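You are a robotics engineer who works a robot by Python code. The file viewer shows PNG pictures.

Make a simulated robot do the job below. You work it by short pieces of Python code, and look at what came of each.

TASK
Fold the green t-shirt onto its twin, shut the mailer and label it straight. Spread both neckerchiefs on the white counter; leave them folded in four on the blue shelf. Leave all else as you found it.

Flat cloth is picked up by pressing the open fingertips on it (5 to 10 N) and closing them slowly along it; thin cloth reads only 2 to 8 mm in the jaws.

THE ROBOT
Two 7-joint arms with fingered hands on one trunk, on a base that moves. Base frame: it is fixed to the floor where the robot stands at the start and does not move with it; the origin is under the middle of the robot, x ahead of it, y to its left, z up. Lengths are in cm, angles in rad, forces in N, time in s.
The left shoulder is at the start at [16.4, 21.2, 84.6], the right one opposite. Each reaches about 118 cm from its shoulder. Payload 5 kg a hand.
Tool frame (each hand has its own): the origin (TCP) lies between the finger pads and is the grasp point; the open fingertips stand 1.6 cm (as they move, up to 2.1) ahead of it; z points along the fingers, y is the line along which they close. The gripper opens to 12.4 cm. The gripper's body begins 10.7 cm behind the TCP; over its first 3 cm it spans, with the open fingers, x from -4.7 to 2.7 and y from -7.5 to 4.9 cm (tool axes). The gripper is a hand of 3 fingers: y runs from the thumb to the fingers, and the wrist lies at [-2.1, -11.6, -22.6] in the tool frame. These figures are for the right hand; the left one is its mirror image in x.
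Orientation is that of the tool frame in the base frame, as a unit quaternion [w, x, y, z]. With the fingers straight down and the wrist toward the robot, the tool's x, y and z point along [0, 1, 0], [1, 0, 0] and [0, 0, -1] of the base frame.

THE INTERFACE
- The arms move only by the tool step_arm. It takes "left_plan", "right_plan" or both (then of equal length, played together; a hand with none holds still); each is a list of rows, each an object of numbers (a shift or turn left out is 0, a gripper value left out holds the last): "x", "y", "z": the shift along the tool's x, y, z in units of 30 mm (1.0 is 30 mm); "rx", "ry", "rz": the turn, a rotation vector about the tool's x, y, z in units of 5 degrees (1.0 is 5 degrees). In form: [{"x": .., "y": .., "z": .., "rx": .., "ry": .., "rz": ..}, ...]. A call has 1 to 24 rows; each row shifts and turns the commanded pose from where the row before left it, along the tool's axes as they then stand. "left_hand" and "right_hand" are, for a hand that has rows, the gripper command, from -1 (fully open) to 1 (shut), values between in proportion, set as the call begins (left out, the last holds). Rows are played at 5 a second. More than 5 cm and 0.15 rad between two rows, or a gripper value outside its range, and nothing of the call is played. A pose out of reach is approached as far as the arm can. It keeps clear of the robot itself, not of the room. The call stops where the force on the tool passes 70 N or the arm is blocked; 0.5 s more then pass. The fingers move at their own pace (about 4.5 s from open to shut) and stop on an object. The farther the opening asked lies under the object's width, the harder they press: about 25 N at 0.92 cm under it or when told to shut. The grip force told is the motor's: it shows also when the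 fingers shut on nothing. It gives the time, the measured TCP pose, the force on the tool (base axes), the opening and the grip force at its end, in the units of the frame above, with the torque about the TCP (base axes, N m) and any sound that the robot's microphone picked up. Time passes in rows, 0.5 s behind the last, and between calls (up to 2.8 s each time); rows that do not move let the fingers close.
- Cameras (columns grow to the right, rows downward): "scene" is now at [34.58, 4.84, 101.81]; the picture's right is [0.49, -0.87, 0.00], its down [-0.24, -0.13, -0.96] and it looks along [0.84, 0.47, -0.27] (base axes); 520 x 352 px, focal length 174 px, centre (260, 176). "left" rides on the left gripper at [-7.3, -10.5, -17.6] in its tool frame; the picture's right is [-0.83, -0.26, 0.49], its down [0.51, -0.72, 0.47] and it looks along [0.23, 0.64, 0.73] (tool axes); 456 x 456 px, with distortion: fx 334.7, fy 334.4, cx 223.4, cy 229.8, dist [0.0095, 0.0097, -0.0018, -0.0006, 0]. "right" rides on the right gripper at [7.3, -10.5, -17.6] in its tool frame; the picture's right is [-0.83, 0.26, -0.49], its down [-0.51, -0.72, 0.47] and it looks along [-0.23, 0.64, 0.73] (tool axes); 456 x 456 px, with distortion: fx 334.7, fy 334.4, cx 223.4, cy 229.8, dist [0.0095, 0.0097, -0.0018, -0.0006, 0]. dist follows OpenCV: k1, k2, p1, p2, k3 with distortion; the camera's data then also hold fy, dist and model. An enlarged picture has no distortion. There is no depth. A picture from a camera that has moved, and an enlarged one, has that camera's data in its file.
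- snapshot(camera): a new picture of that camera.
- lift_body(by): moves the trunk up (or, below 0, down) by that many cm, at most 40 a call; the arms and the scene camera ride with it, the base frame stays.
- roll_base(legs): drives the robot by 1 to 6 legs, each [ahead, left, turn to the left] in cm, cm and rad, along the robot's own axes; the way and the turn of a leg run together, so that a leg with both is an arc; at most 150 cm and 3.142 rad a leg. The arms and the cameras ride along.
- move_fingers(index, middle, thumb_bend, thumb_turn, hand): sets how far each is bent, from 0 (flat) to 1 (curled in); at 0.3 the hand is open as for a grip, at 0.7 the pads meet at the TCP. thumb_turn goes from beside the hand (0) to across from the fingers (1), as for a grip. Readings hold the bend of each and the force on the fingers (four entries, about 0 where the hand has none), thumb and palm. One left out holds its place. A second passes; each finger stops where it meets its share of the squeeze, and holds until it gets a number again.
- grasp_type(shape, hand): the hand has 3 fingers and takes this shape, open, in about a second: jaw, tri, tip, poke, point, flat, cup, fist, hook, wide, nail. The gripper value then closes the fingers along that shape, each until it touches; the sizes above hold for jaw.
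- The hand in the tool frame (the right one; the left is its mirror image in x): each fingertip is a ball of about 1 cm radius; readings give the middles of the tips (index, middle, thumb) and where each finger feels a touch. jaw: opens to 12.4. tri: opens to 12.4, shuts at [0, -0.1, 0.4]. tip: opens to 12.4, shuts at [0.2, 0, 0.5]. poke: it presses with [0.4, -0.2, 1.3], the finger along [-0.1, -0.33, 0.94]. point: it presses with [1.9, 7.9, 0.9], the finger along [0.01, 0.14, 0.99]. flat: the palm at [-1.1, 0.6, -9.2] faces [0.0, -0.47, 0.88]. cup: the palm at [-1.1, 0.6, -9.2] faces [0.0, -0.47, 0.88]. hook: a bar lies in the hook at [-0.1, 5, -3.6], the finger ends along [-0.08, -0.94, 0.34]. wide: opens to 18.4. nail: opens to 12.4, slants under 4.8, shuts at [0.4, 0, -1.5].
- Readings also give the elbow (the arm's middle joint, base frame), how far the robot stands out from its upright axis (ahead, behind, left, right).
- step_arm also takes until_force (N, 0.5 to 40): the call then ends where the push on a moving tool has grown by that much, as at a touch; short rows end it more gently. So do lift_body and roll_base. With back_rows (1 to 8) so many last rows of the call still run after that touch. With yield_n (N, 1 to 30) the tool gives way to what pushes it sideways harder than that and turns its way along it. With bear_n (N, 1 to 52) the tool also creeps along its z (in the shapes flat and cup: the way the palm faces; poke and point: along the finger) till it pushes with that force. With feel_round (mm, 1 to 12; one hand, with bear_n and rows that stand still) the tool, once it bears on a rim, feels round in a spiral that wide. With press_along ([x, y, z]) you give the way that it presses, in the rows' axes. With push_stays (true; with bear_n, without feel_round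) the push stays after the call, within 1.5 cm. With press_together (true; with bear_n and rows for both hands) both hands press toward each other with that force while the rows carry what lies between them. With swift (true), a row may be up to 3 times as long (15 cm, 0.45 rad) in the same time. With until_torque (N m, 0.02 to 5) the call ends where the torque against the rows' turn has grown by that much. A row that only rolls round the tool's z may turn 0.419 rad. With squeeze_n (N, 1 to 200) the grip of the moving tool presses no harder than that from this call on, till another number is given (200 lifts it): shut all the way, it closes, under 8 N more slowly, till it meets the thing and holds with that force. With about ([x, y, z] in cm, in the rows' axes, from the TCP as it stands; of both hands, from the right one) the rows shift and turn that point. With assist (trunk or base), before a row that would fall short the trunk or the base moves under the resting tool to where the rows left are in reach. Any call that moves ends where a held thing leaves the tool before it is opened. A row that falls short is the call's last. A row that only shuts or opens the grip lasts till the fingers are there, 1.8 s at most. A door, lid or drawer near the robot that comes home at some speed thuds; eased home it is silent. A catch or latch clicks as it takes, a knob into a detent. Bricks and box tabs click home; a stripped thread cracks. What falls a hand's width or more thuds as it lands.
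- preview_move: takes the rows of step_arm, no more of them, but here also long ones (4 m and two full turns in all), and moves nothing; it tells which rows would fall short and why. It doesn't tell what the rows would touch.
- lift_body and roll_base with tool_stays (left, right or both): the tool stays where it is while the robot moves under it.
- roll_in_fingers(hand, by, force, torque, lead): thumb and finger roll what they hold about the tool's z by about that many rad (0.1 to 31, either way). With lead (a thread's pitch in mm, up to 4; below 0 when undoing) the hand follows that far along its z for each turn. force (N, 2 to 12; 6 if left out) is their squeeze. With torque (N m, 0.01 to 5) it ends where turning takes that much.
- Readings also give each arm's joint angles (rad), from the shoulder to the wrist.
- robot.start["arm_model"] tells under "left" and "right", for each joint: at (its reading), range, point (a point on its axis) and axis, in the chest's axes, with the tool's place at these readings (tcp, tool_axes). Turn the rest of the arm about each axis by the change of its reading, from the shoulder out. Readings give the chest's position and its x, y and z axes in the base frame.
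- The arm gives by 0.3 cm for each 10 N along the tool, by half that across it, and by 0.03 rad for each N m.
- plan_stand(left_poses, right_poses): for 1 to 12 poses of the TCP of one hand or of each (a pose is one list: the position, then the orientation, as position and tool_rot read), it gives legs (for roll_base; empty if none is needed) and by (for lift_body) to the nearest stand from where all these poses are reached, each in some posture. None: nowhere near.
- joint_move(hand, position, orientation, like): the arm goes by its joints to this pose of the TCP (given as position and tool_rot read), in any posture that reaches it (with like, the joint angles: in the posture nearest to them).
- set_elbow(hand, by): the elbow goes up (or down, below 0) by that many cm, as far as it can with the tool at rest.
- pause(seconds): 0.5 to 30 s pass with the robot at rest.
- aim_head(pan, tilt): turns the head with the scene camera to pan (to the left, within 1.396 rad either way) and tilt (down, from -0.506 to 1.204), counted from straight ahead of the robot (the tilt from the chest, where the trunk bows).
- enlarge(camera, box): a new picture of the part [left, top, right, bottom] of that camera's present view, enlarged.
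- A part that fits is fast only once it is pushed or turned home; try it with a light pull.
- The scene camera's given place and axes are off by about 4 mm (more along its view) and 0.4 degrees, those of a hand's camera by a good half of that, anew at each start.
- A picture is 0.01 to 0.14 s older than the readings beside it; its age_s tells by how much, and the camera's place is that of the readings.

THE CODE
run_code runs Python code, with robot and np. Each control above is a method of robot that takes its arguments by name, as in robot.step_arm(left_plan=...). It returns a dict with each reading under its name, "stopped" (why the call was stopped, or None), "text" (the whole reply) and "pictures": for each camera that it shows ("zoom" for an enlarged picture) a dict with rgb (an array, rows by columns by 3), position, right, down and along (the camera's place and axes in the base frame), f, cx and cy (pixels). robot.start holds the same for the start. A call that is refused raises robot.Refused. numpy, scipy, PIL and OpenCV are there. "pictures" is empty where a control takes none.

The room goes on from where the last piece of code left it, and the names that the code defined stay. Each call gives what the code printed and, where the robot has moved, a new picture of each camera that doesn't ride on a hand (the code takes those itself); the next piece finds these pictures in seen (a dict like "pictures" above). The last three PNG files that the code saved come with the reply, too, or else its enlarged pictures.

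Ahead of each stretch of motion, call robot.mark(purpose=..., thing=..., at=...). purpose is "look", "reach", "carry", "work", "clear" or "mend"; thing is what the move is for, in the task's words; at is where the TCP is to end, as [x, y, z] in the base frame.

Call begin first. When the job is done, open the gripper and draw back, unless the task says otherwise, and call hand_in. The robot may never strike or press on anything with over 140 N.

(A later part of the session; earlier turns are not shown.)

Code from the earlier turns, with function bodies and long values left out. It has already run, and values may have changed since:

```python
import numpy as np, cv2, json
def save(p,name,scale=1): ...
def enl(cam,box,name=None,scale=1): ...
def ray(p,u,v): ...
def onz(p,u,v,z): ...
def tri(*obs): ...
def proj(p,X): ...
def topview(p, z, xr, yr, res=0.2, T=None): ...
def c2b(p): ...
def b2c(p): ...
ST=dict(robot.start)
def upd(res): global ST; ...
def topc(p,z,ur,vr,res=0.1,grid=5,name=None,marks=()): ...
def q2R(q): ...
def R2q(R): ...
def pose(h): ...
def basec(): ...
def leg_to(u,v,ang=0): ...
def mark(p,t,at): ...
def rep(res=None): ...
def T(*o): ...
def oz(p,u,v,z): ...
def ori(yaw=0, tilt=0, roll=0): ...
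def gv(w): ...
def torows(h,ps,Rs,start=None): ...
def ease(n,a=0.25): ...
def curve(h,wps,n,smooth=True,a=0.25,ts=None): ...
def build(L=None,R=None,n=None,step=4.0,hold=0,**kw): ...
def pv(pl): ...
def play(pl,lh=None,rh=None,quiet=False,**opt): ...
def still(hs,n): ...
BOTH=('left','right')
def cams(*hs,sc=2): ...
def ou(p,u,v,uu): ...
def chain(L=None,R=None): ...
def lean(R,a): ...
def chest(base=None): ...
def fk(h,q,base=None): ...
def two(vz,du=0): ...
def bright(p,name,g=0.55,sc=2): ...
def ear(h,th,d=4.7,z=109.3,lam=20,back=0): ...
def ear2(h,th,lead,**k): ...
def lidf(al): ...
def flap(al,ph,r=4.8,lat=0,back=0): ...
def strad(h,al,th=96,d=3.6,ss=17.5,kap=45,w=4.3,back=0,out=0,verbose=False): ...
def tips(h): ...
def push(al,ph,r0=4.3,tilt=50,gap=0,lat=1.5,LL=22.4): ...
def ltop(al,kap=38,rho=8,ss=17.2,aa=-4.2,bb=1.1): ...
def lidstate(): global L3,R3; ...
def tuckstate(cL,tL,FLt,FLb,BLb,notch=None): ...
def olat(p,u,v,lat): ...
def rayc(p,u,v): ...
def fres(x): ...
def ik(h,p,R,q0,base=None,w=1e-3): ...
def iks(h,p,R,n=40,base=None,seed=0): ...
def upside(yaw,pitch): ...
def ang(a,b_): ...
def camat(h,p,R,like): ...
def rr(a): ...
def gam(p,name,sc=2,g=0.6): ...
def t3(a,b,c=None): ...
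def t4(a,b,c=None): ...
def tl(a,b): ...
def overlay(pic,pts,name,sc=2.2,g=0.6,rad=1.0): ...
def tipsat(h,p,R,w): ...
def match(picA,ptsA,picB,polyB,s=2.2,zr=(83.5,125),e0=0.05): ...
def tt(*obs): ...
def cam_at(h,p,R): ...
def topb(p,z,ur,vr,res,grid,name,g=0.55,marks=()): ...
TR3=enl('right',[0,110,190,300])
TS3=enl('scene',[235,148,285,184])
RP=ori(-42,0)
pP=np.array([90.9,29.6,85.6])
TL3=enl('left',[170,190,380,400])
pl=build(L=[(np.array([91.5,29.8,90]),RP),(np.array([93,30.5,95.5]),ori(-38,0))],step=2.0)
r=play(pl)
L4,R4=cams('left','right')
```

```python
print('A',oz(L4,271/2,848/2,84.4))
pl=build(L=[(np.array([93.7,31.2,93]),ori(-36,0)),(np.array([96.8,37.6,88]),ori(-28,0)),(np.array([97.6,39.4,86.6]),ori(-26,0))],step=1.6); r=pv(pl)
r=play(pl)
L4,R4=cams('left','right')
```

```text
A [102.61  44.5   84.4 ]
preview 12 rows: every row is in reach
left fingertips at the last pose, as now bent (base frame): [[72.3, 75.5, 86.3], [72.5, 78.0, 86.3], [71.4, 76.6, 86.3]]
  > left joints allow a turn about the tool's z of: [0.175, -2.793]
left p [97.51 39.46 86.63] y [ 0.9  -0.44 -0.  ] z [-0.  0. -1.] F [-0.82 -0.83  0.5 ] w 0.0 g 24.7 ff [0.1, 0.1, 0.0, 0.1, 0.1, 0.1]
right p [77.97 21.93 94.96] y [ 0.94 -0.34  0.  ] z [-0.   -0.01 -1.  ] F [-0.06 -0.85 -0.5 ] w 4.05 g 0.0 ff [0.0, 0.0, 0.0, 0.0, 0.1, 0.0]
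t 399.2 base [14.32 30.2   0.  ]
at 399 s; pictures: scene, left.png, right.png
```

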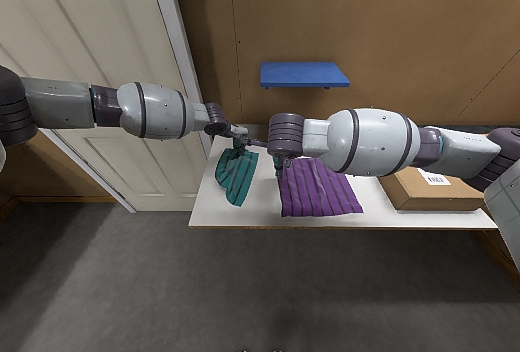

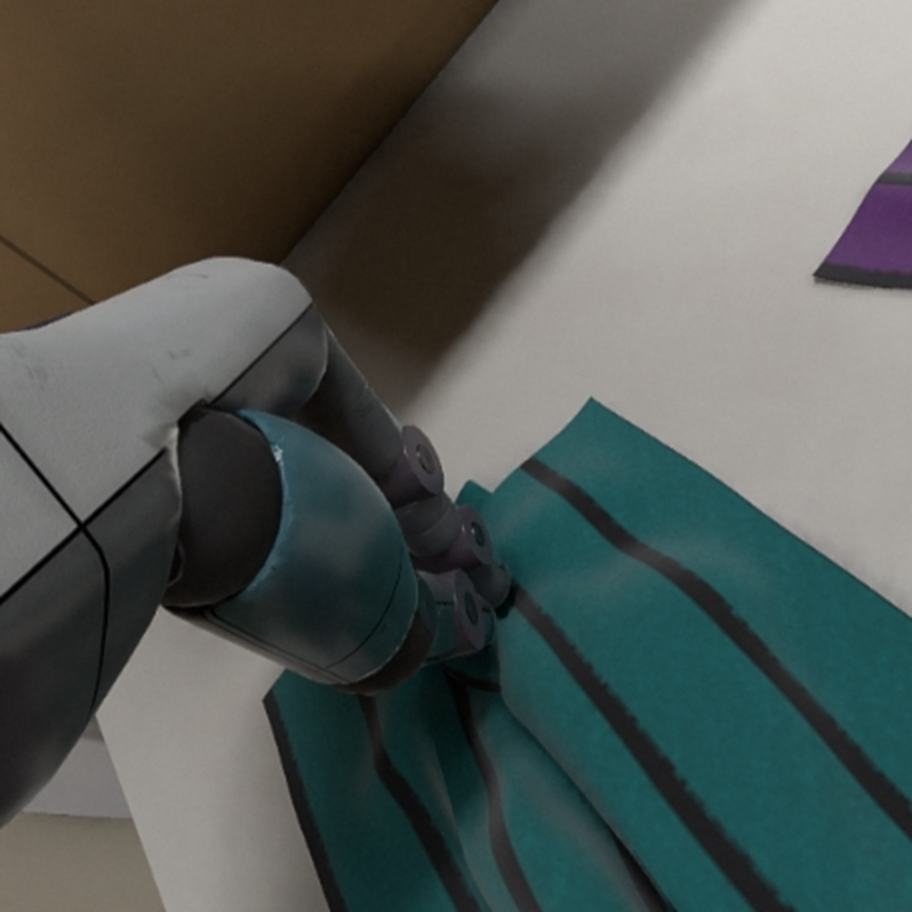

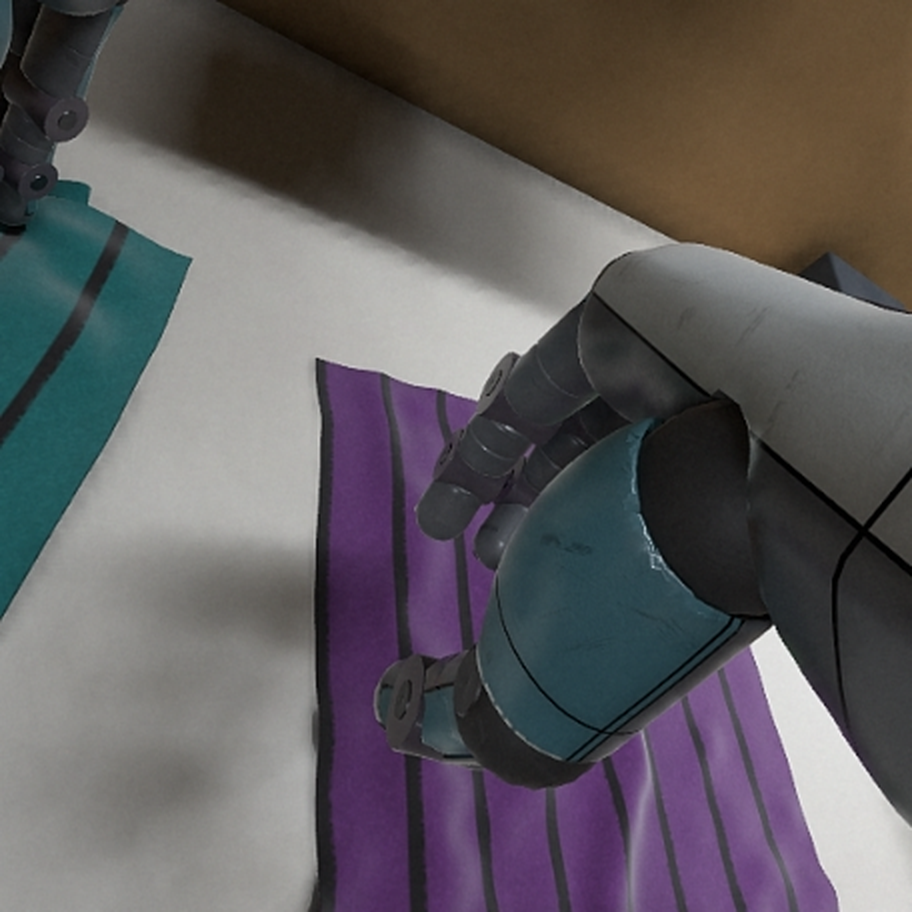

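```python
TS3=enl('scene',[200,140,290,215]); topb(TS3,84.3,(64,104),(22,56),0.04,2,'a.png',g=0.6)
print('D',oz(L4,591/2,398/2,84.3),oz(R4,191/2,259/2,84.3),'edge',oz(L4,750/2,503/2,84.3),oz(L4,905/2,612/2,84.3),'far',oz(L4,525/2,461/2,84.3))
```

```text
D [99.76 30.45 84.3 ] [99.27 31.   84.3 ] edge [92.65 31.27 84.3 ] [87.88 31.98 84.3 ] far [100.35  33.83  84.3 ]
at 399 s; pictures: a.png
```

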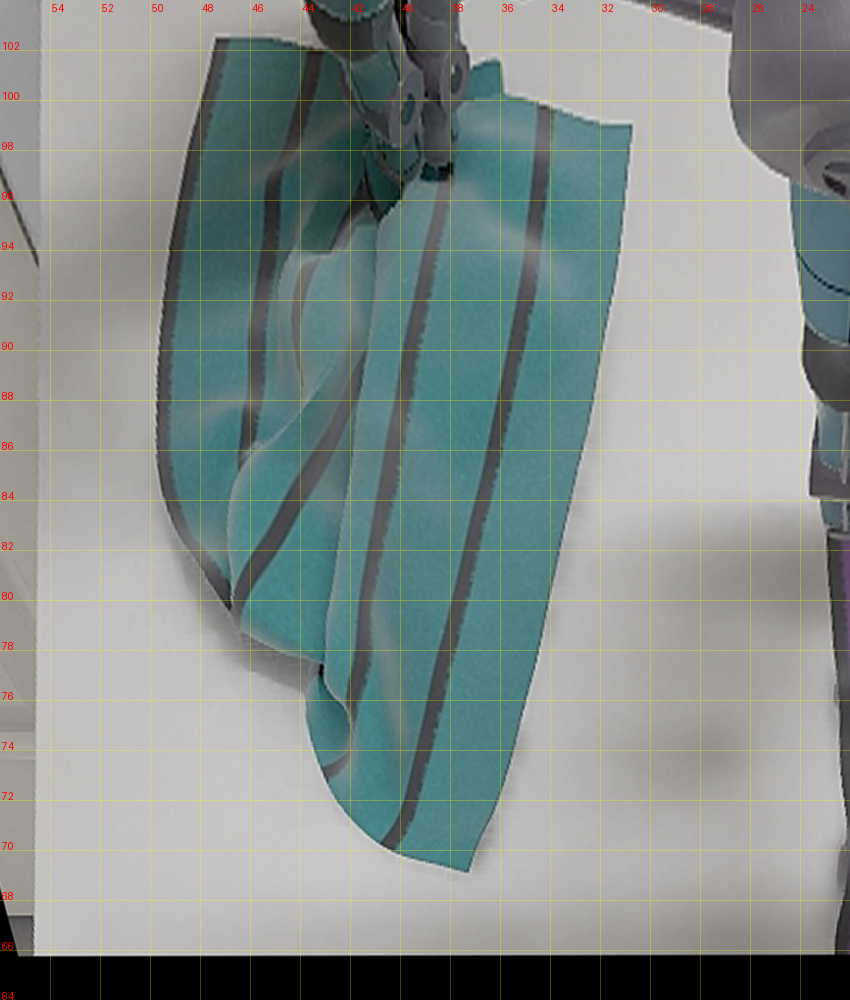

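```python
RD=ori(-97,0); pD=np.array([97.8,34.0,85.6]); RC2=ori(68,0); pC=np.array([72.6,39.7,85.6])
pL,RL=pose('left')
mark('reach','teal neckerchief (corners of its right edge)',pD)
r=play(still(['left'],4),lh=gv(2.4),quiet=True)
wL=[(pL+np.array([0,0,3.5]),RL),(np.array([97.7,37,91]),ori(-60,0)),(pD+np.array([0,0,3.8]),RD)]
wR=[(np.array([76.5,25,94.3]),ori(-5,0)),(np.array([73.5,34,92.5]),ori(40,0)),(pC+np.array([0,0,4]),RC2)]
pl=build(L=wL,R=wR,step=3,ts=[0.2,0.6,1]); r=pv(pl)
if 'every row is in reach' in r['text']:
    r=play(pl,lh=gv(3.2),rh=gv(3.2))
TL3=enl('left',[170,190,380,400]); overlay(TL3,tipsat('left',pD,RD,3.2)-[0,0,0.8],'a.png',g=0.55)
TR3=enl('right',[76,190,286,400]); overlay(TR3,tipsat('right',pC,RC2,3.2)-[0,0,0.8],'b.png',g=0.55)
```

```text
preview 17 rows: every row is in reach
left fingertips at the last pose, as now bent (base frame): [[74.6, 69.3, 88.9], [77.0, 70.1, 88.9], [74.1, 73.9, 89.0]]
right fingertips at the last pose, as now bent (base frame): [[48.4, 69.5, 89.2], [50.8, 69.7, 89.3], [49.6, 63.3, 89.3]]
  > left joints allow a turn about the tool's z of: [1.745, -0.873]
  > right joints allow a turn about the tool's z of: [2.443, -2.094]
left p [97.83 33.98 89.42] y [-0.12 -0.99  0.  ] z [ 0.01 -0.   -1.  ] F [-1.3  -2.59 -0.3 ] w 2.93 g 0.1 ff [0.0, 0.0, 0.0, 0.0, 0.0, 0.1]
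right p [72.64 39.84 89.62] y [0.38 0.92 0.01] z [ 0.01  0.   -1.  ] F [-0.1   0.27 -0.1 ] w 3.28 g 0.0 ff [0.0, 0.0, 0.0, 0.1, 0.0, 0.1]
t 405.6 base [14.32 30.2   0.  ]
at 406 s; pictures: scene, a.png, b.png
```

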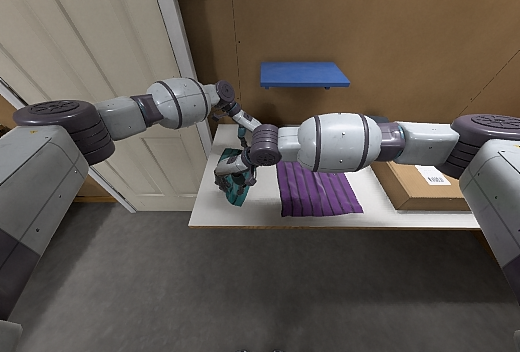

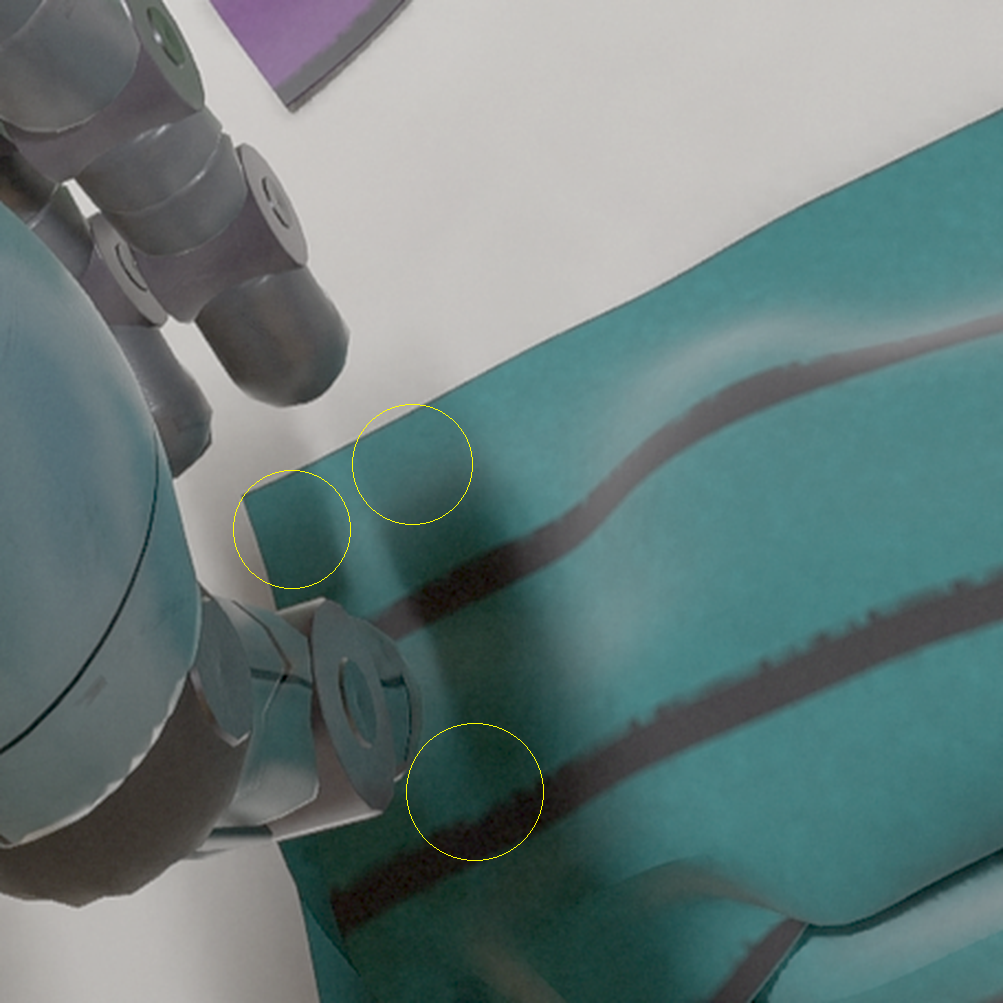

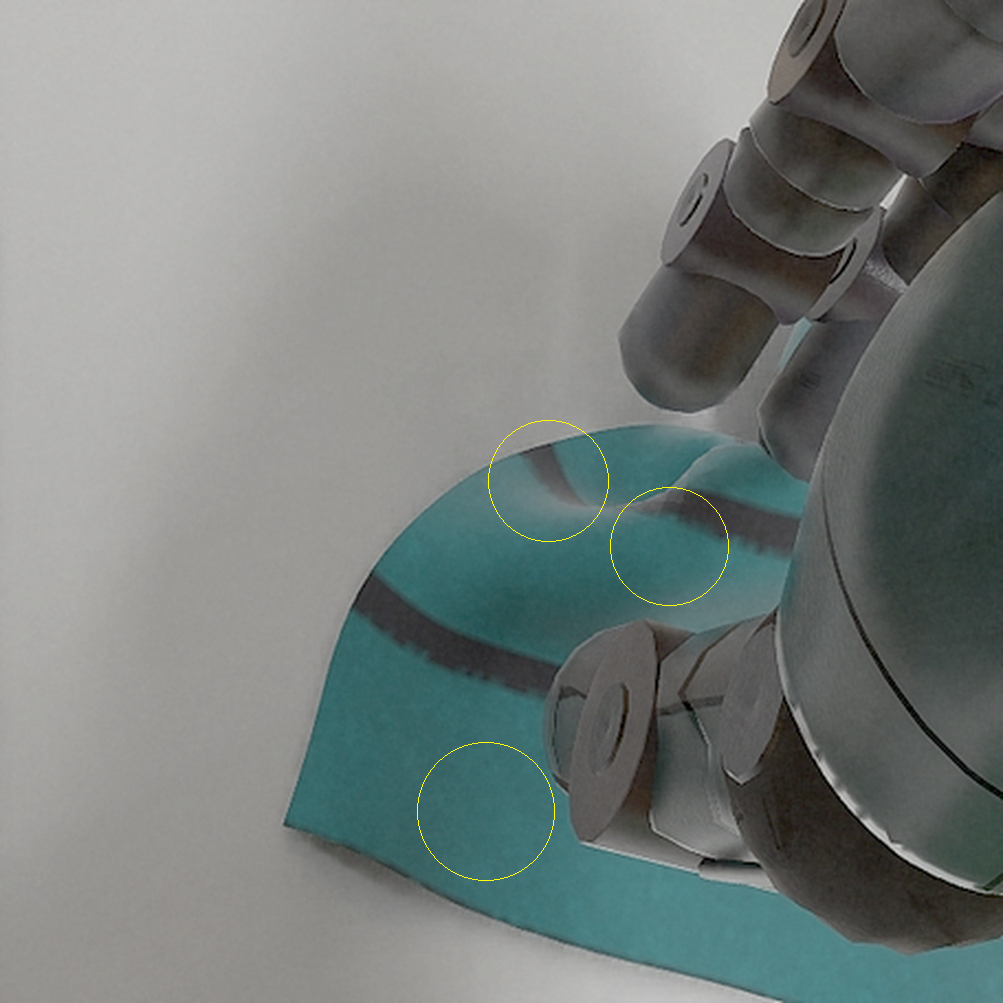

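```python
pC=np.array([72.0,39.3,86.4]); pD=np.array([97.8,34.0,86.4])
wL=[(np.array([97.3,35.5,91]),ori(-95,0)),(np.array([94.5,46,104]),ori(-90,0)),(np.array([93,56,114.5]),ori(-90,0))]
wR=[(np.array([71.6,39.5,91]),ori(75,0)),(np.array([68.7,47,104]),ori(87,0)),(np.array([67.2,56,114.5]),ori(90,0))]
r=chain(L=[(pD,RD)]+wL,R=[(pC,RC2)]+wR)
if 'every row is in reach' in r['text']:
    r=play(build(L=[(pD,RD)],R=[(pC,RC2)],step=1.4,hold=4),bear_n=7,quiet=True)
    r=play(still(BOTH,8),lh=1,rh=1,bear_n=7)
    TL3=enl('left',[170,190,380,400]); gam(TL3,'a.png',2.2,0.55)
    TR3=enl('right',[76,190,286,400]); gam(TR3,'b.png',2.2,0.55)
```

```text
every row is in reach
left fingertips at the last pose, as now bent (base frame): [[61.5, 87.0, 114.0], [63.8, 88.0, 114.0], [60.2, 92.2, 114.1]]
right fingertips at the last pose, as now bent (base frame): [[36.0, 80.8, 114.1], [38.1, 81.9, 114.2], [39.0, 76.5, 114.3]]
  > left joints allow a turn about the tool's z of: [1.745, -0.873]
  > right joints allow a turn about the tool's z of: [2.443, -2.269]
left p [97.75 33.91 85.78] y [-0.12 -0.99  0.  ] z [-0. -0. -1.] F [-1.43 -2.64  7.  ] w 0.21 g 25.3 ff [0.0, 0.0, 0.1, 0.0, 0.1, 0.0]
right p [72.01 39.33 85.45] y [0.37 0.93 0.  ] z [ 0.  0. -1.] F [ 0.92 -0.86  8.  ] w 0.0 g 25.3 ff [0.1, 0.0, 0.0, 0.0, 0.0, 0.1]
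t 411.1 base [14.32 30.2   0.  ]
at 411 s; pictures: scene, a.png, b.png
```

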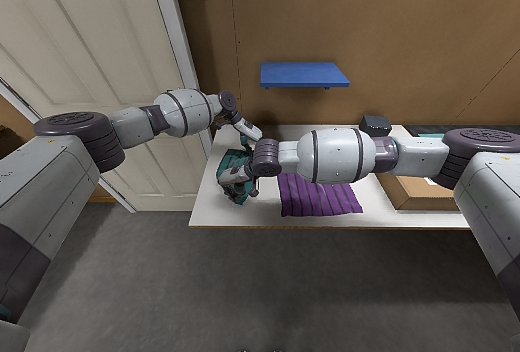

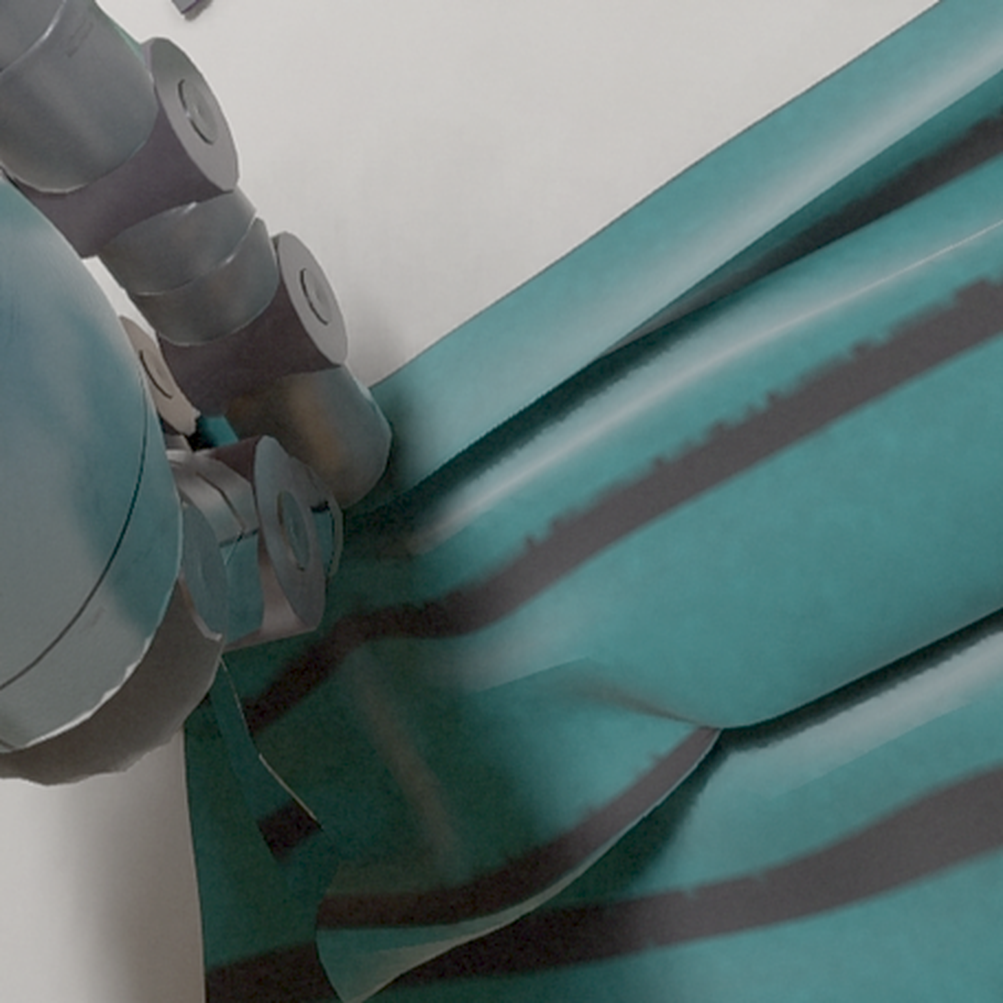

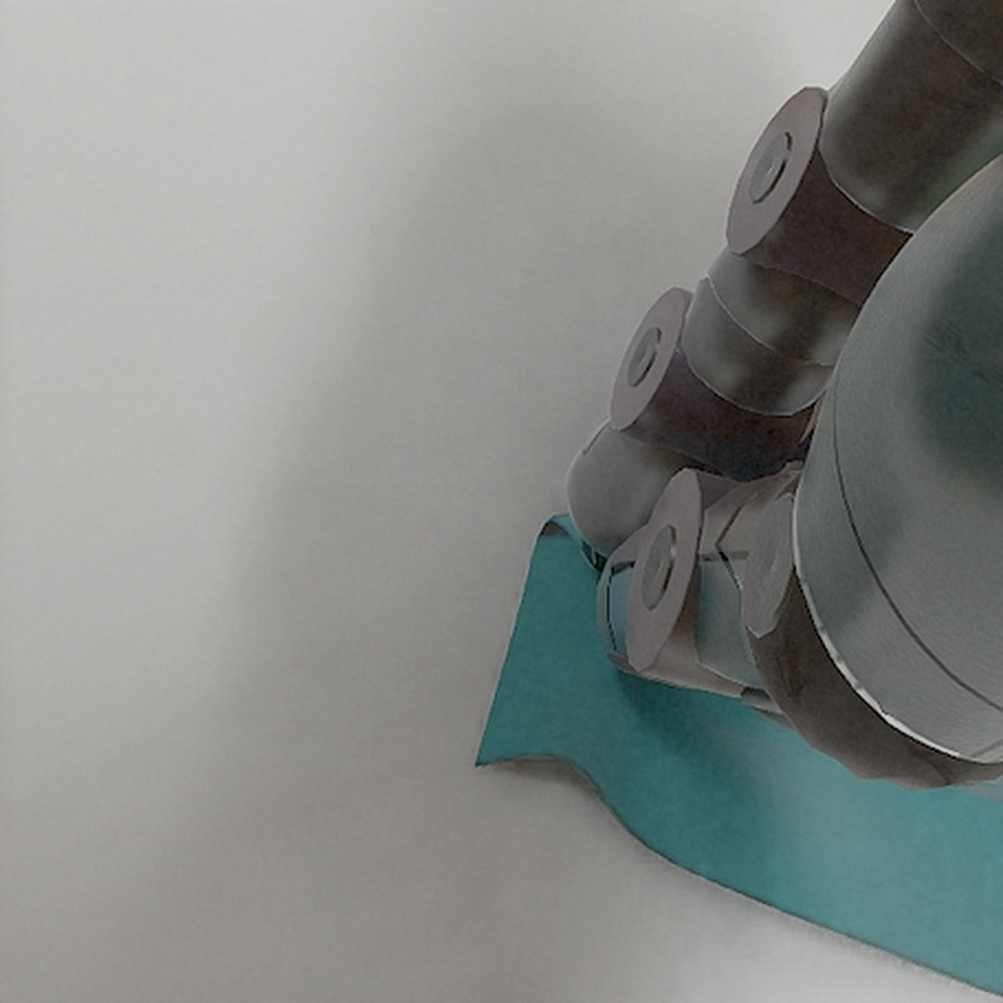

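```python
mark('work','teal neckerchief (spread it)',[80,56,114.5])
pl=build(L=wL,R=wR,step=3.2,ts=[0.17,0.58,1]); r=pv(pl)
if 'every row is in reach' in r['text']:
    r=play(pl)
L4,R4=cams('left','right')
TS3=enl('scene',[120,80,260,215]); gam(TS3,'a.png',2.2,0.6)
```

```text
preview 18 rows: every row is in reach
left fingertips at the last pose, as now bent (base frame): [[60.6, 88.7, 113.8], [62.8, 90.1, 114.0], [61.2, 90.0, 114.2]]
right fingertips at the last pose, as now bent (base frame): [[37.1, 78.8, 113.7], [39.2, 79.9, 113.6], [38.4, 78.3, 113.7]]
STOPPED: stopped in row 4 (left hand): the held thing left the tool; the commanded pose is now the measured one
  > left joints allow a turn about the tool's z of: [1.92, -3.84]
  > right joints allow a turn about the tool's z of: [2.618, -3.316]
  > stopped in row 4 (left hand): the held thing left the tool; the commanded pose is now the measured one
left p [97.4  35.09 89.29] y [-0.09 -1.   -0.  ] z [-0.  0. -1.] F [-1.31 -2.37 -0.6 ] w 0.19 g 19.6 ff [0.0, 0.1, 0.1, 0.0, 0.0, 0.1]
right p [71.73 39.45 89.23] y [ 0.29  0.96 -0.  ] z [-0.01 -0.   -1.  ] F [ 0.25  0.55 -0.6 ] w 0.0 g 25.3 ff [0.0, 0.0, 0.1, 0.1, 0.0, 0.0]
t 412.3 base [14.31 30.2   0.  ]
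at 413 s; pictures: scene, left.png, right.png, a.png
```

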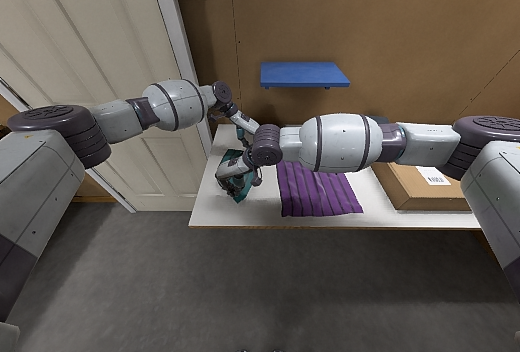

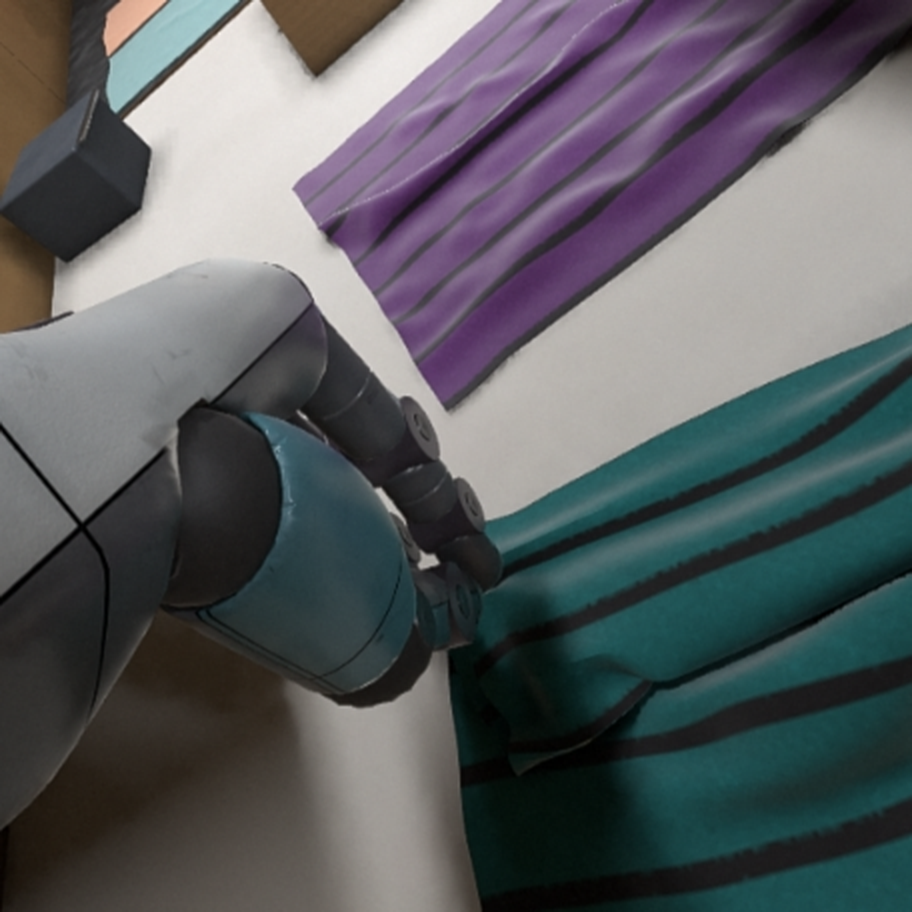

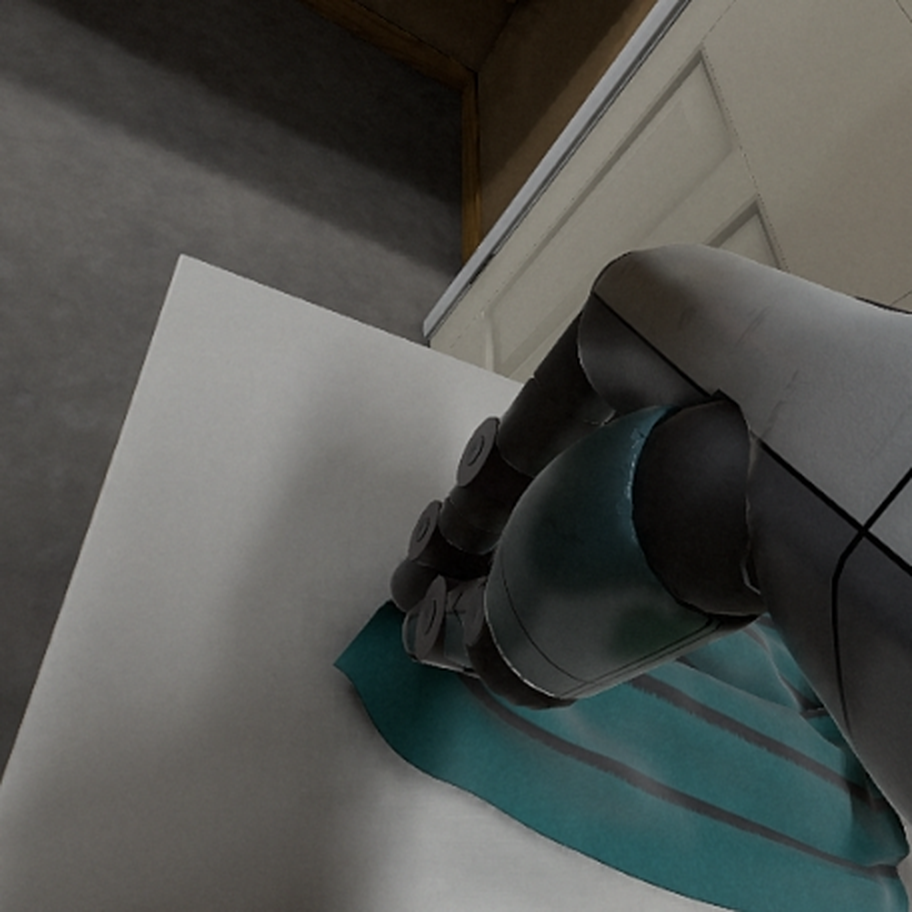

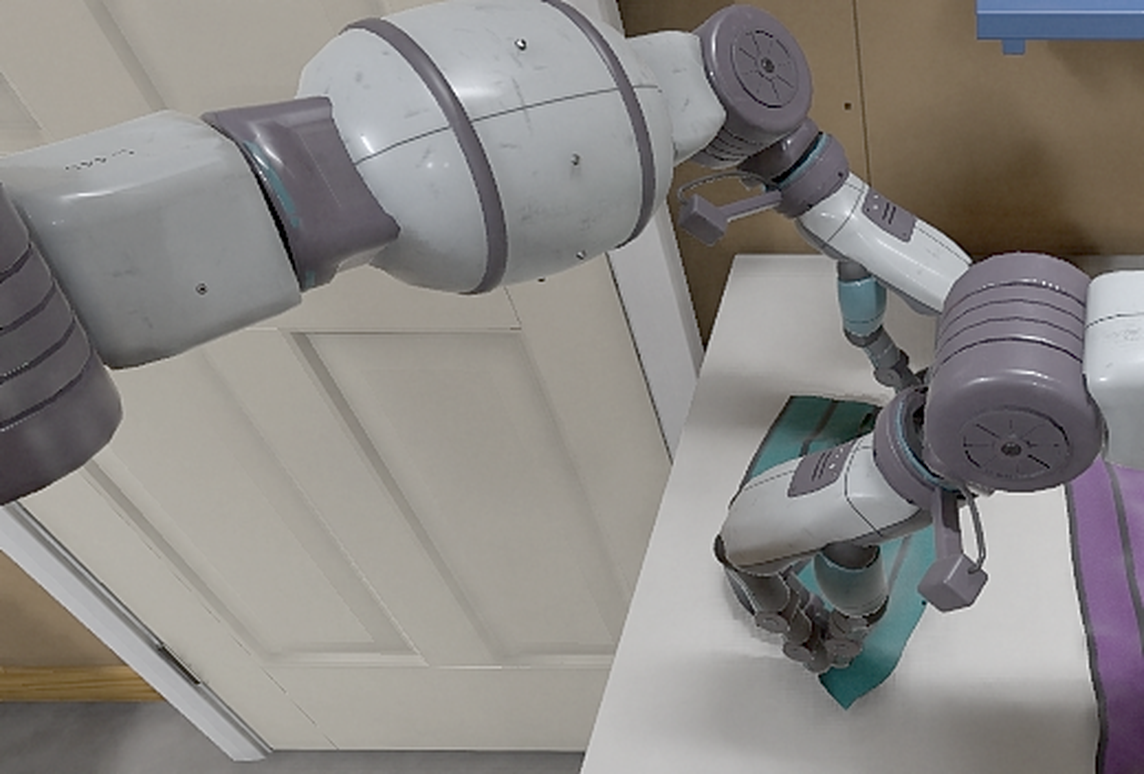

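```python
print(ST['left_fingertips'],ST['left_bend'],ST['left_width'],ST['left_grip_force'])
TL3=enl('left',[170,190,380,400]); gam(TL3,'a.png',2.2,0.55)
TR3=enl('right',[126,220,456,456]); gam(TR3,'b.png',2.2,0.55)
```

```text
[[-0.96, 0.75, 0.48], [1.63, 0.32, 0.23], [0.12, -0.24, -0.05]] [0.71, 0.72, 0.71, 1.0] 0.19 19.6
at 413 s; pictures: a.png, b.png
```

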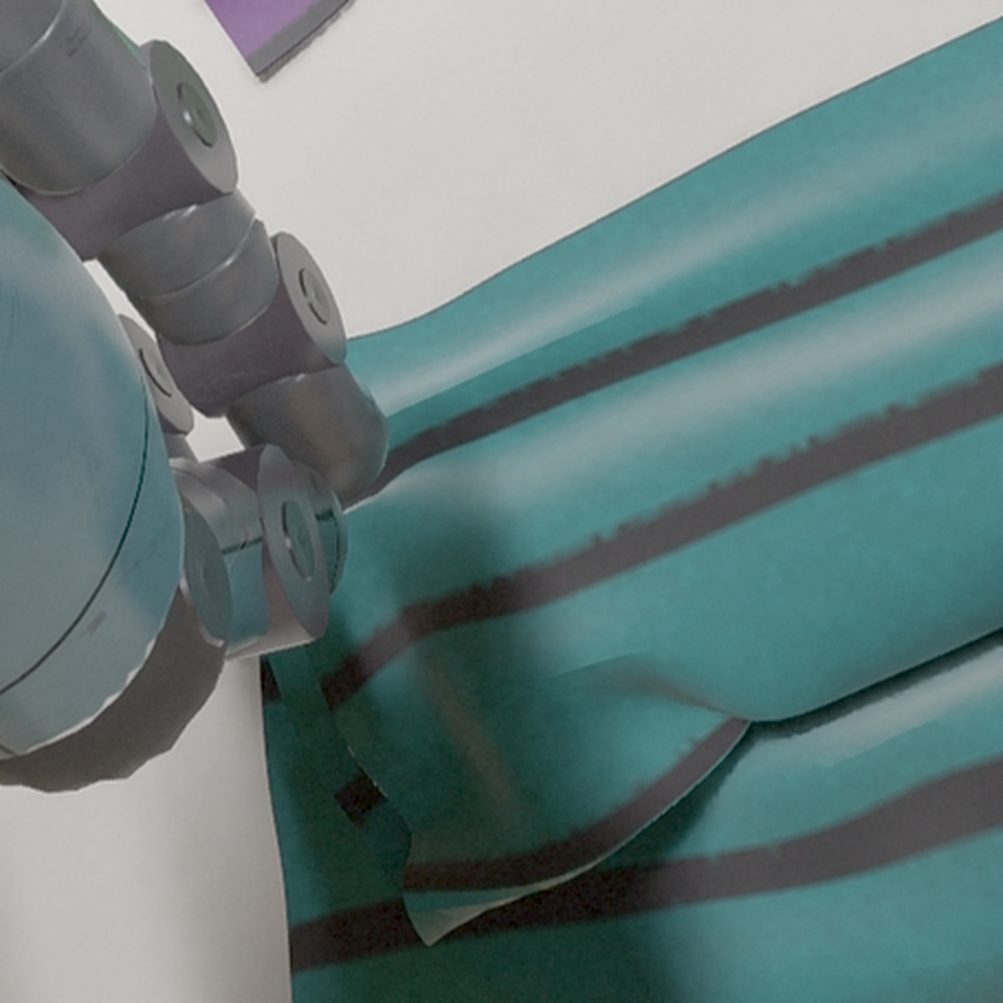

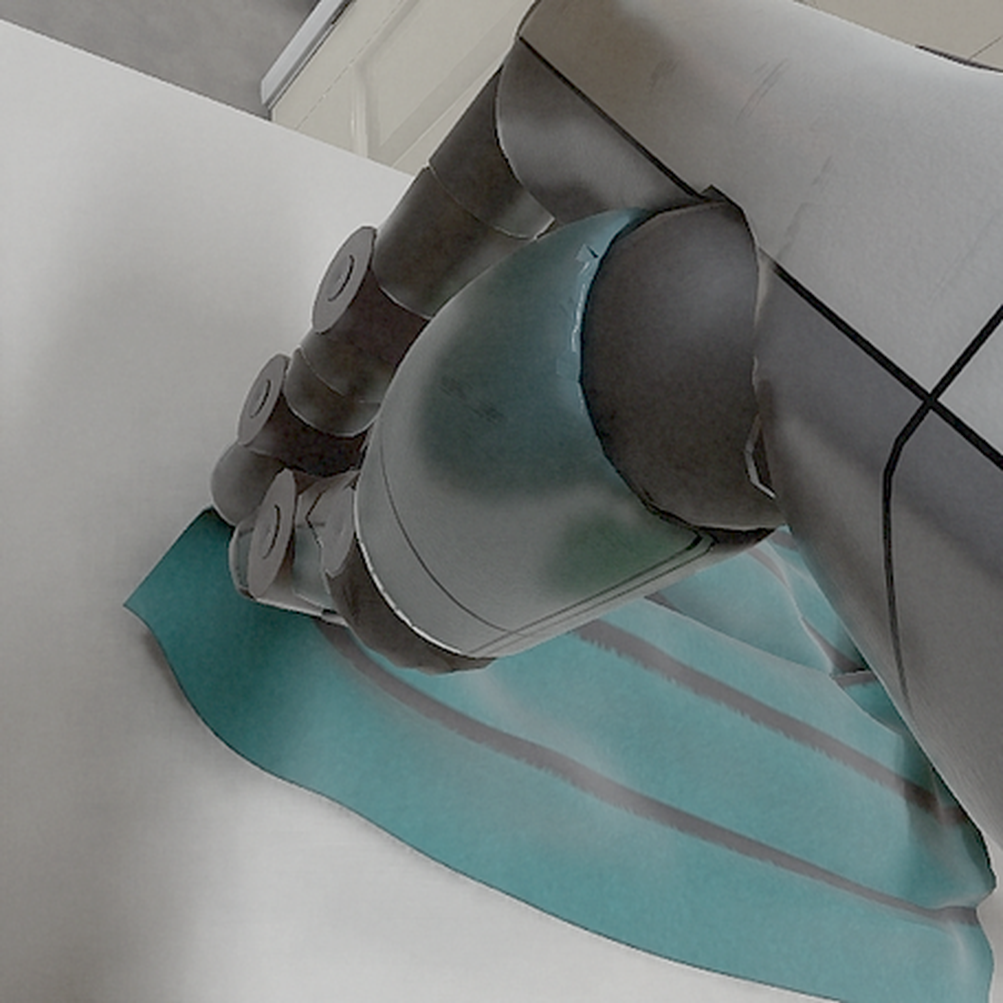

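```python
import inspect
print(pose('left'), pose('right'))
P=cams('left','right')
```

```text
(array([97.4 , 35.09, 89.29]), array([[ 1.  , -0.09, -0.  ],
       [-0.09, -1.  ,  0.  ],
       [-0.  , -0.  , -1.  ]])) (array([71.73, 39.45, 89.23]), array([[-0.96,  0.29, -0.01],
       [ 0.29,  0.96, -0.  ],
       [ 0.01, -0.  , -1.  ]]))
at 413 s; pictures: left.png, right.png
```

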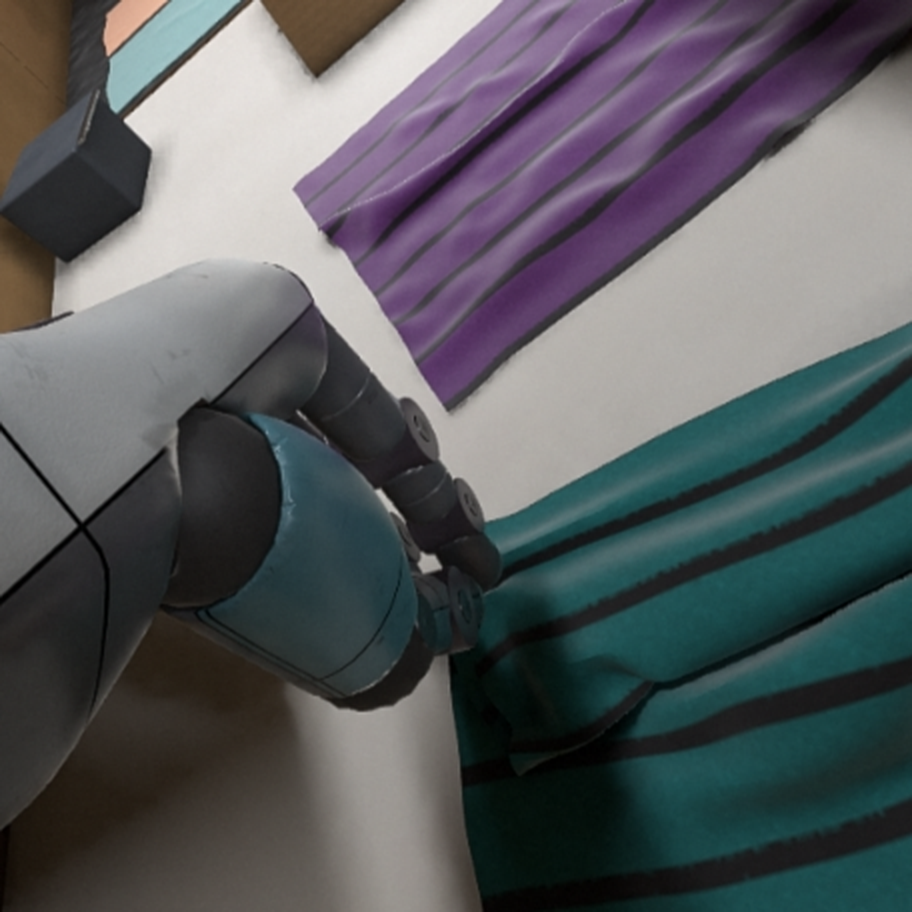

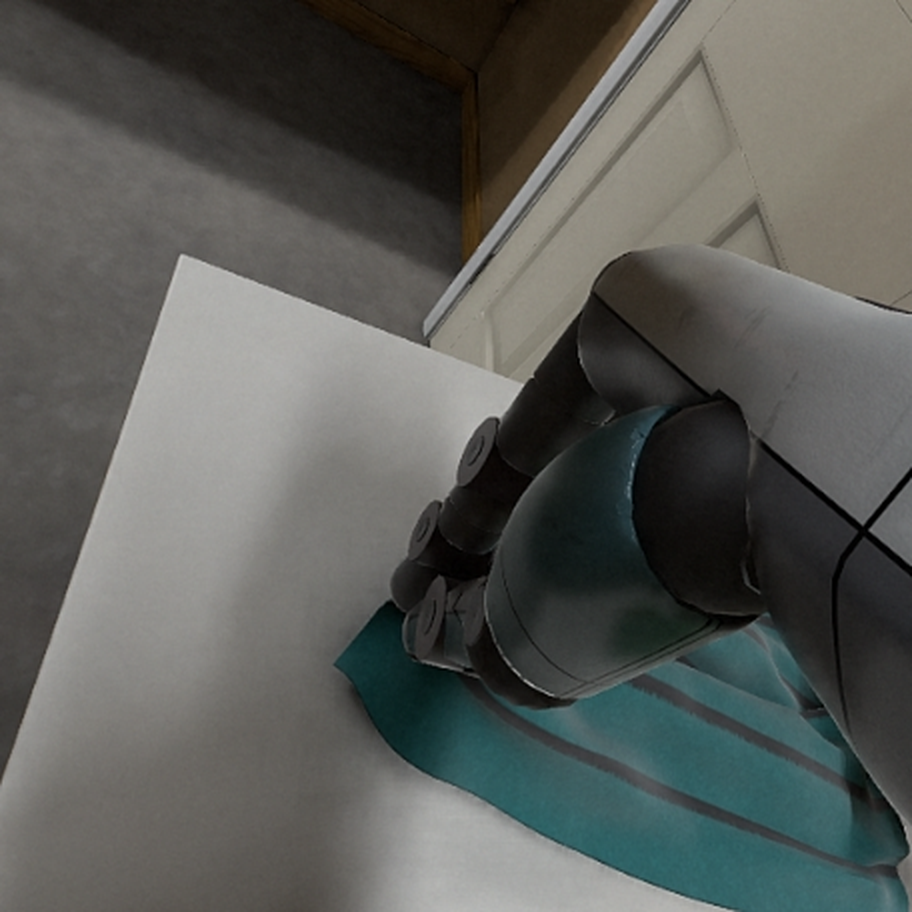

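```python
S=robot.snapshot(camera='scene')['pictures']['scene']; gam(S,'scene.png',2.2,0.7)
topb(P[0],84.6,(80,106),(20,52),30,2,'tl.png')
```

```text
at 413 s; pictures: scene.png
```

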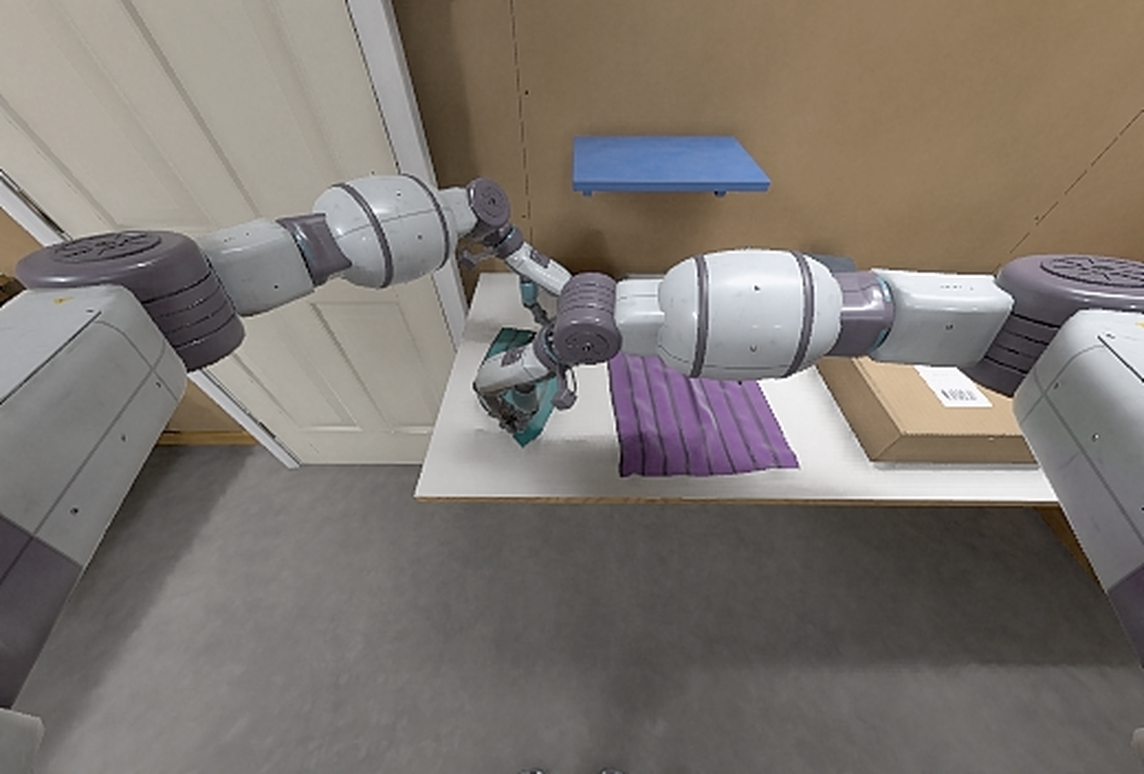

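```python
mark('mend','teal neckerchief',[97.4,35.1,89.3])
r=play(still(['left'],4),lh=gv(4.4))
pl_=robot.snapshot(camera='left')['pictures']['left']
z=enl('left',[170,190,380,400])
p,R=pose('left')
overlay(z,tipsat('left',np.array([97.6,34.4,85.6]),ori(-97,0),4.4)-[0,0,0.8],'ov.png',sc=2.0)
topb(pl_,84.6,(84,106),(24,48),0.03,2,'tl.png')
```

```text
> left joints allow a turn about the tool's z of: [1.92, -3.84]
left p [97.41 35.08 89.3 ] y [-0.09 -1.   -0.  ] z [-0.  0. -1.] F [-1.25 -2.73 -0.5 ] w 4.33 g 0.1 ff [0.1, 0.0, 0.0, 0.0, 0.1, 0.1]
right p [71.73 39.44 89.23] y [ 0.29  0.96 -0.  ] z [-0.01 -0.   -1.  ] F [ 0.08  0.41 -0.3 ] w 0.0 g 24.6 ff [0.0, 0.0, 0.1, 0.0, 0.0, 0.0]
t 414.4 base [14.32 30.2   0.  ]
at 414 s; pictures: scene, ov.png, tl.png
```

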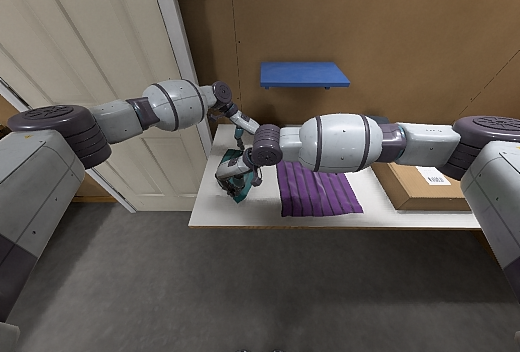

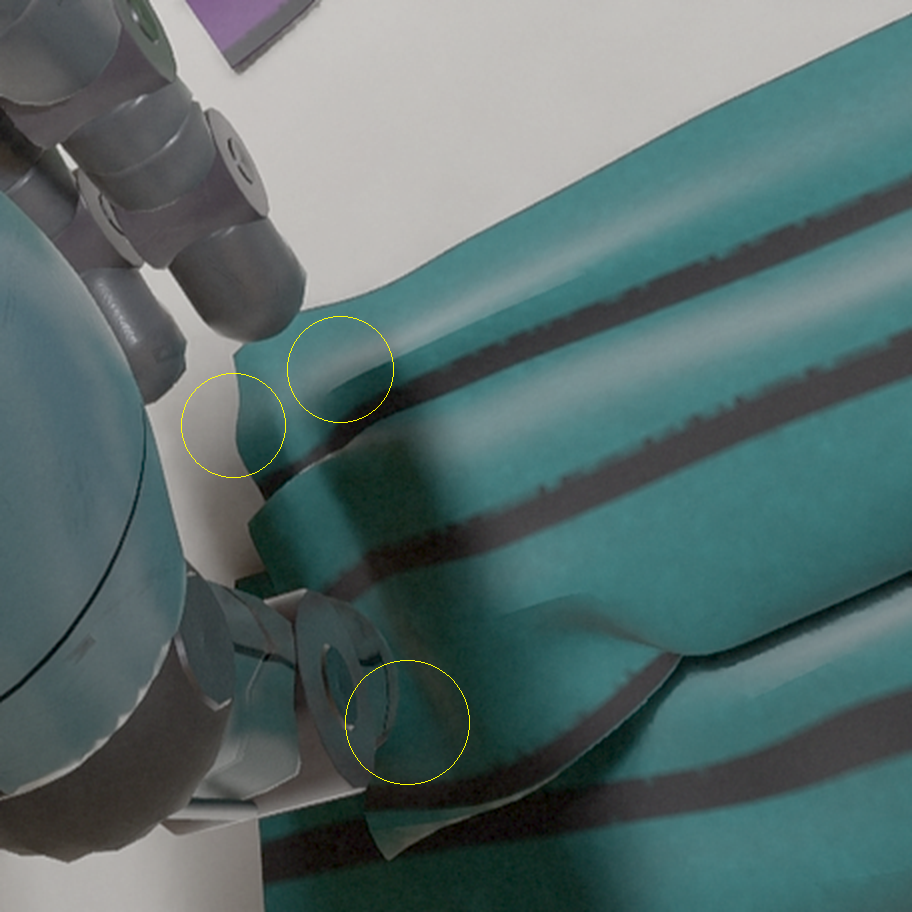

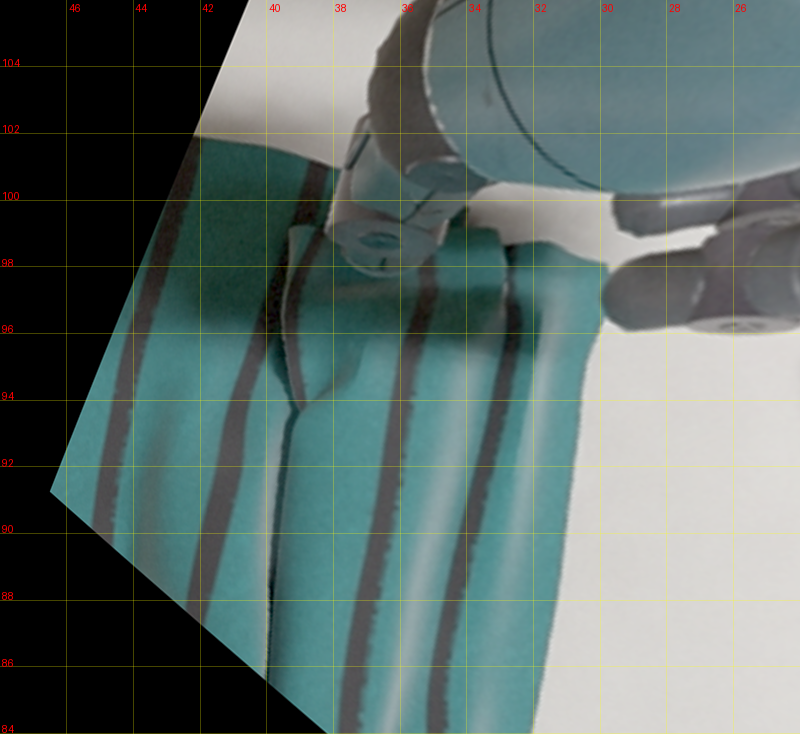

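```python
pD=np.array([96.3,33.7,85.6]); RD=ori(-100,0)
tp=tipsat('left',pD,RD,3.5)-[0,0,0.8]; print(tp)
overlay(z,tp,'ov.png',sc=2.0)
topb(pl_,84.4,(88,104),(26,42),0.02,1,'tl.png',marks=tp)
```

```text
[[94.99 31.14 84.3 ]
 [97.35 30.72 84.3 ]
 [96.79 36.51 84.4 ]]
at 414 s; pictures: ov.png, tl.png
```

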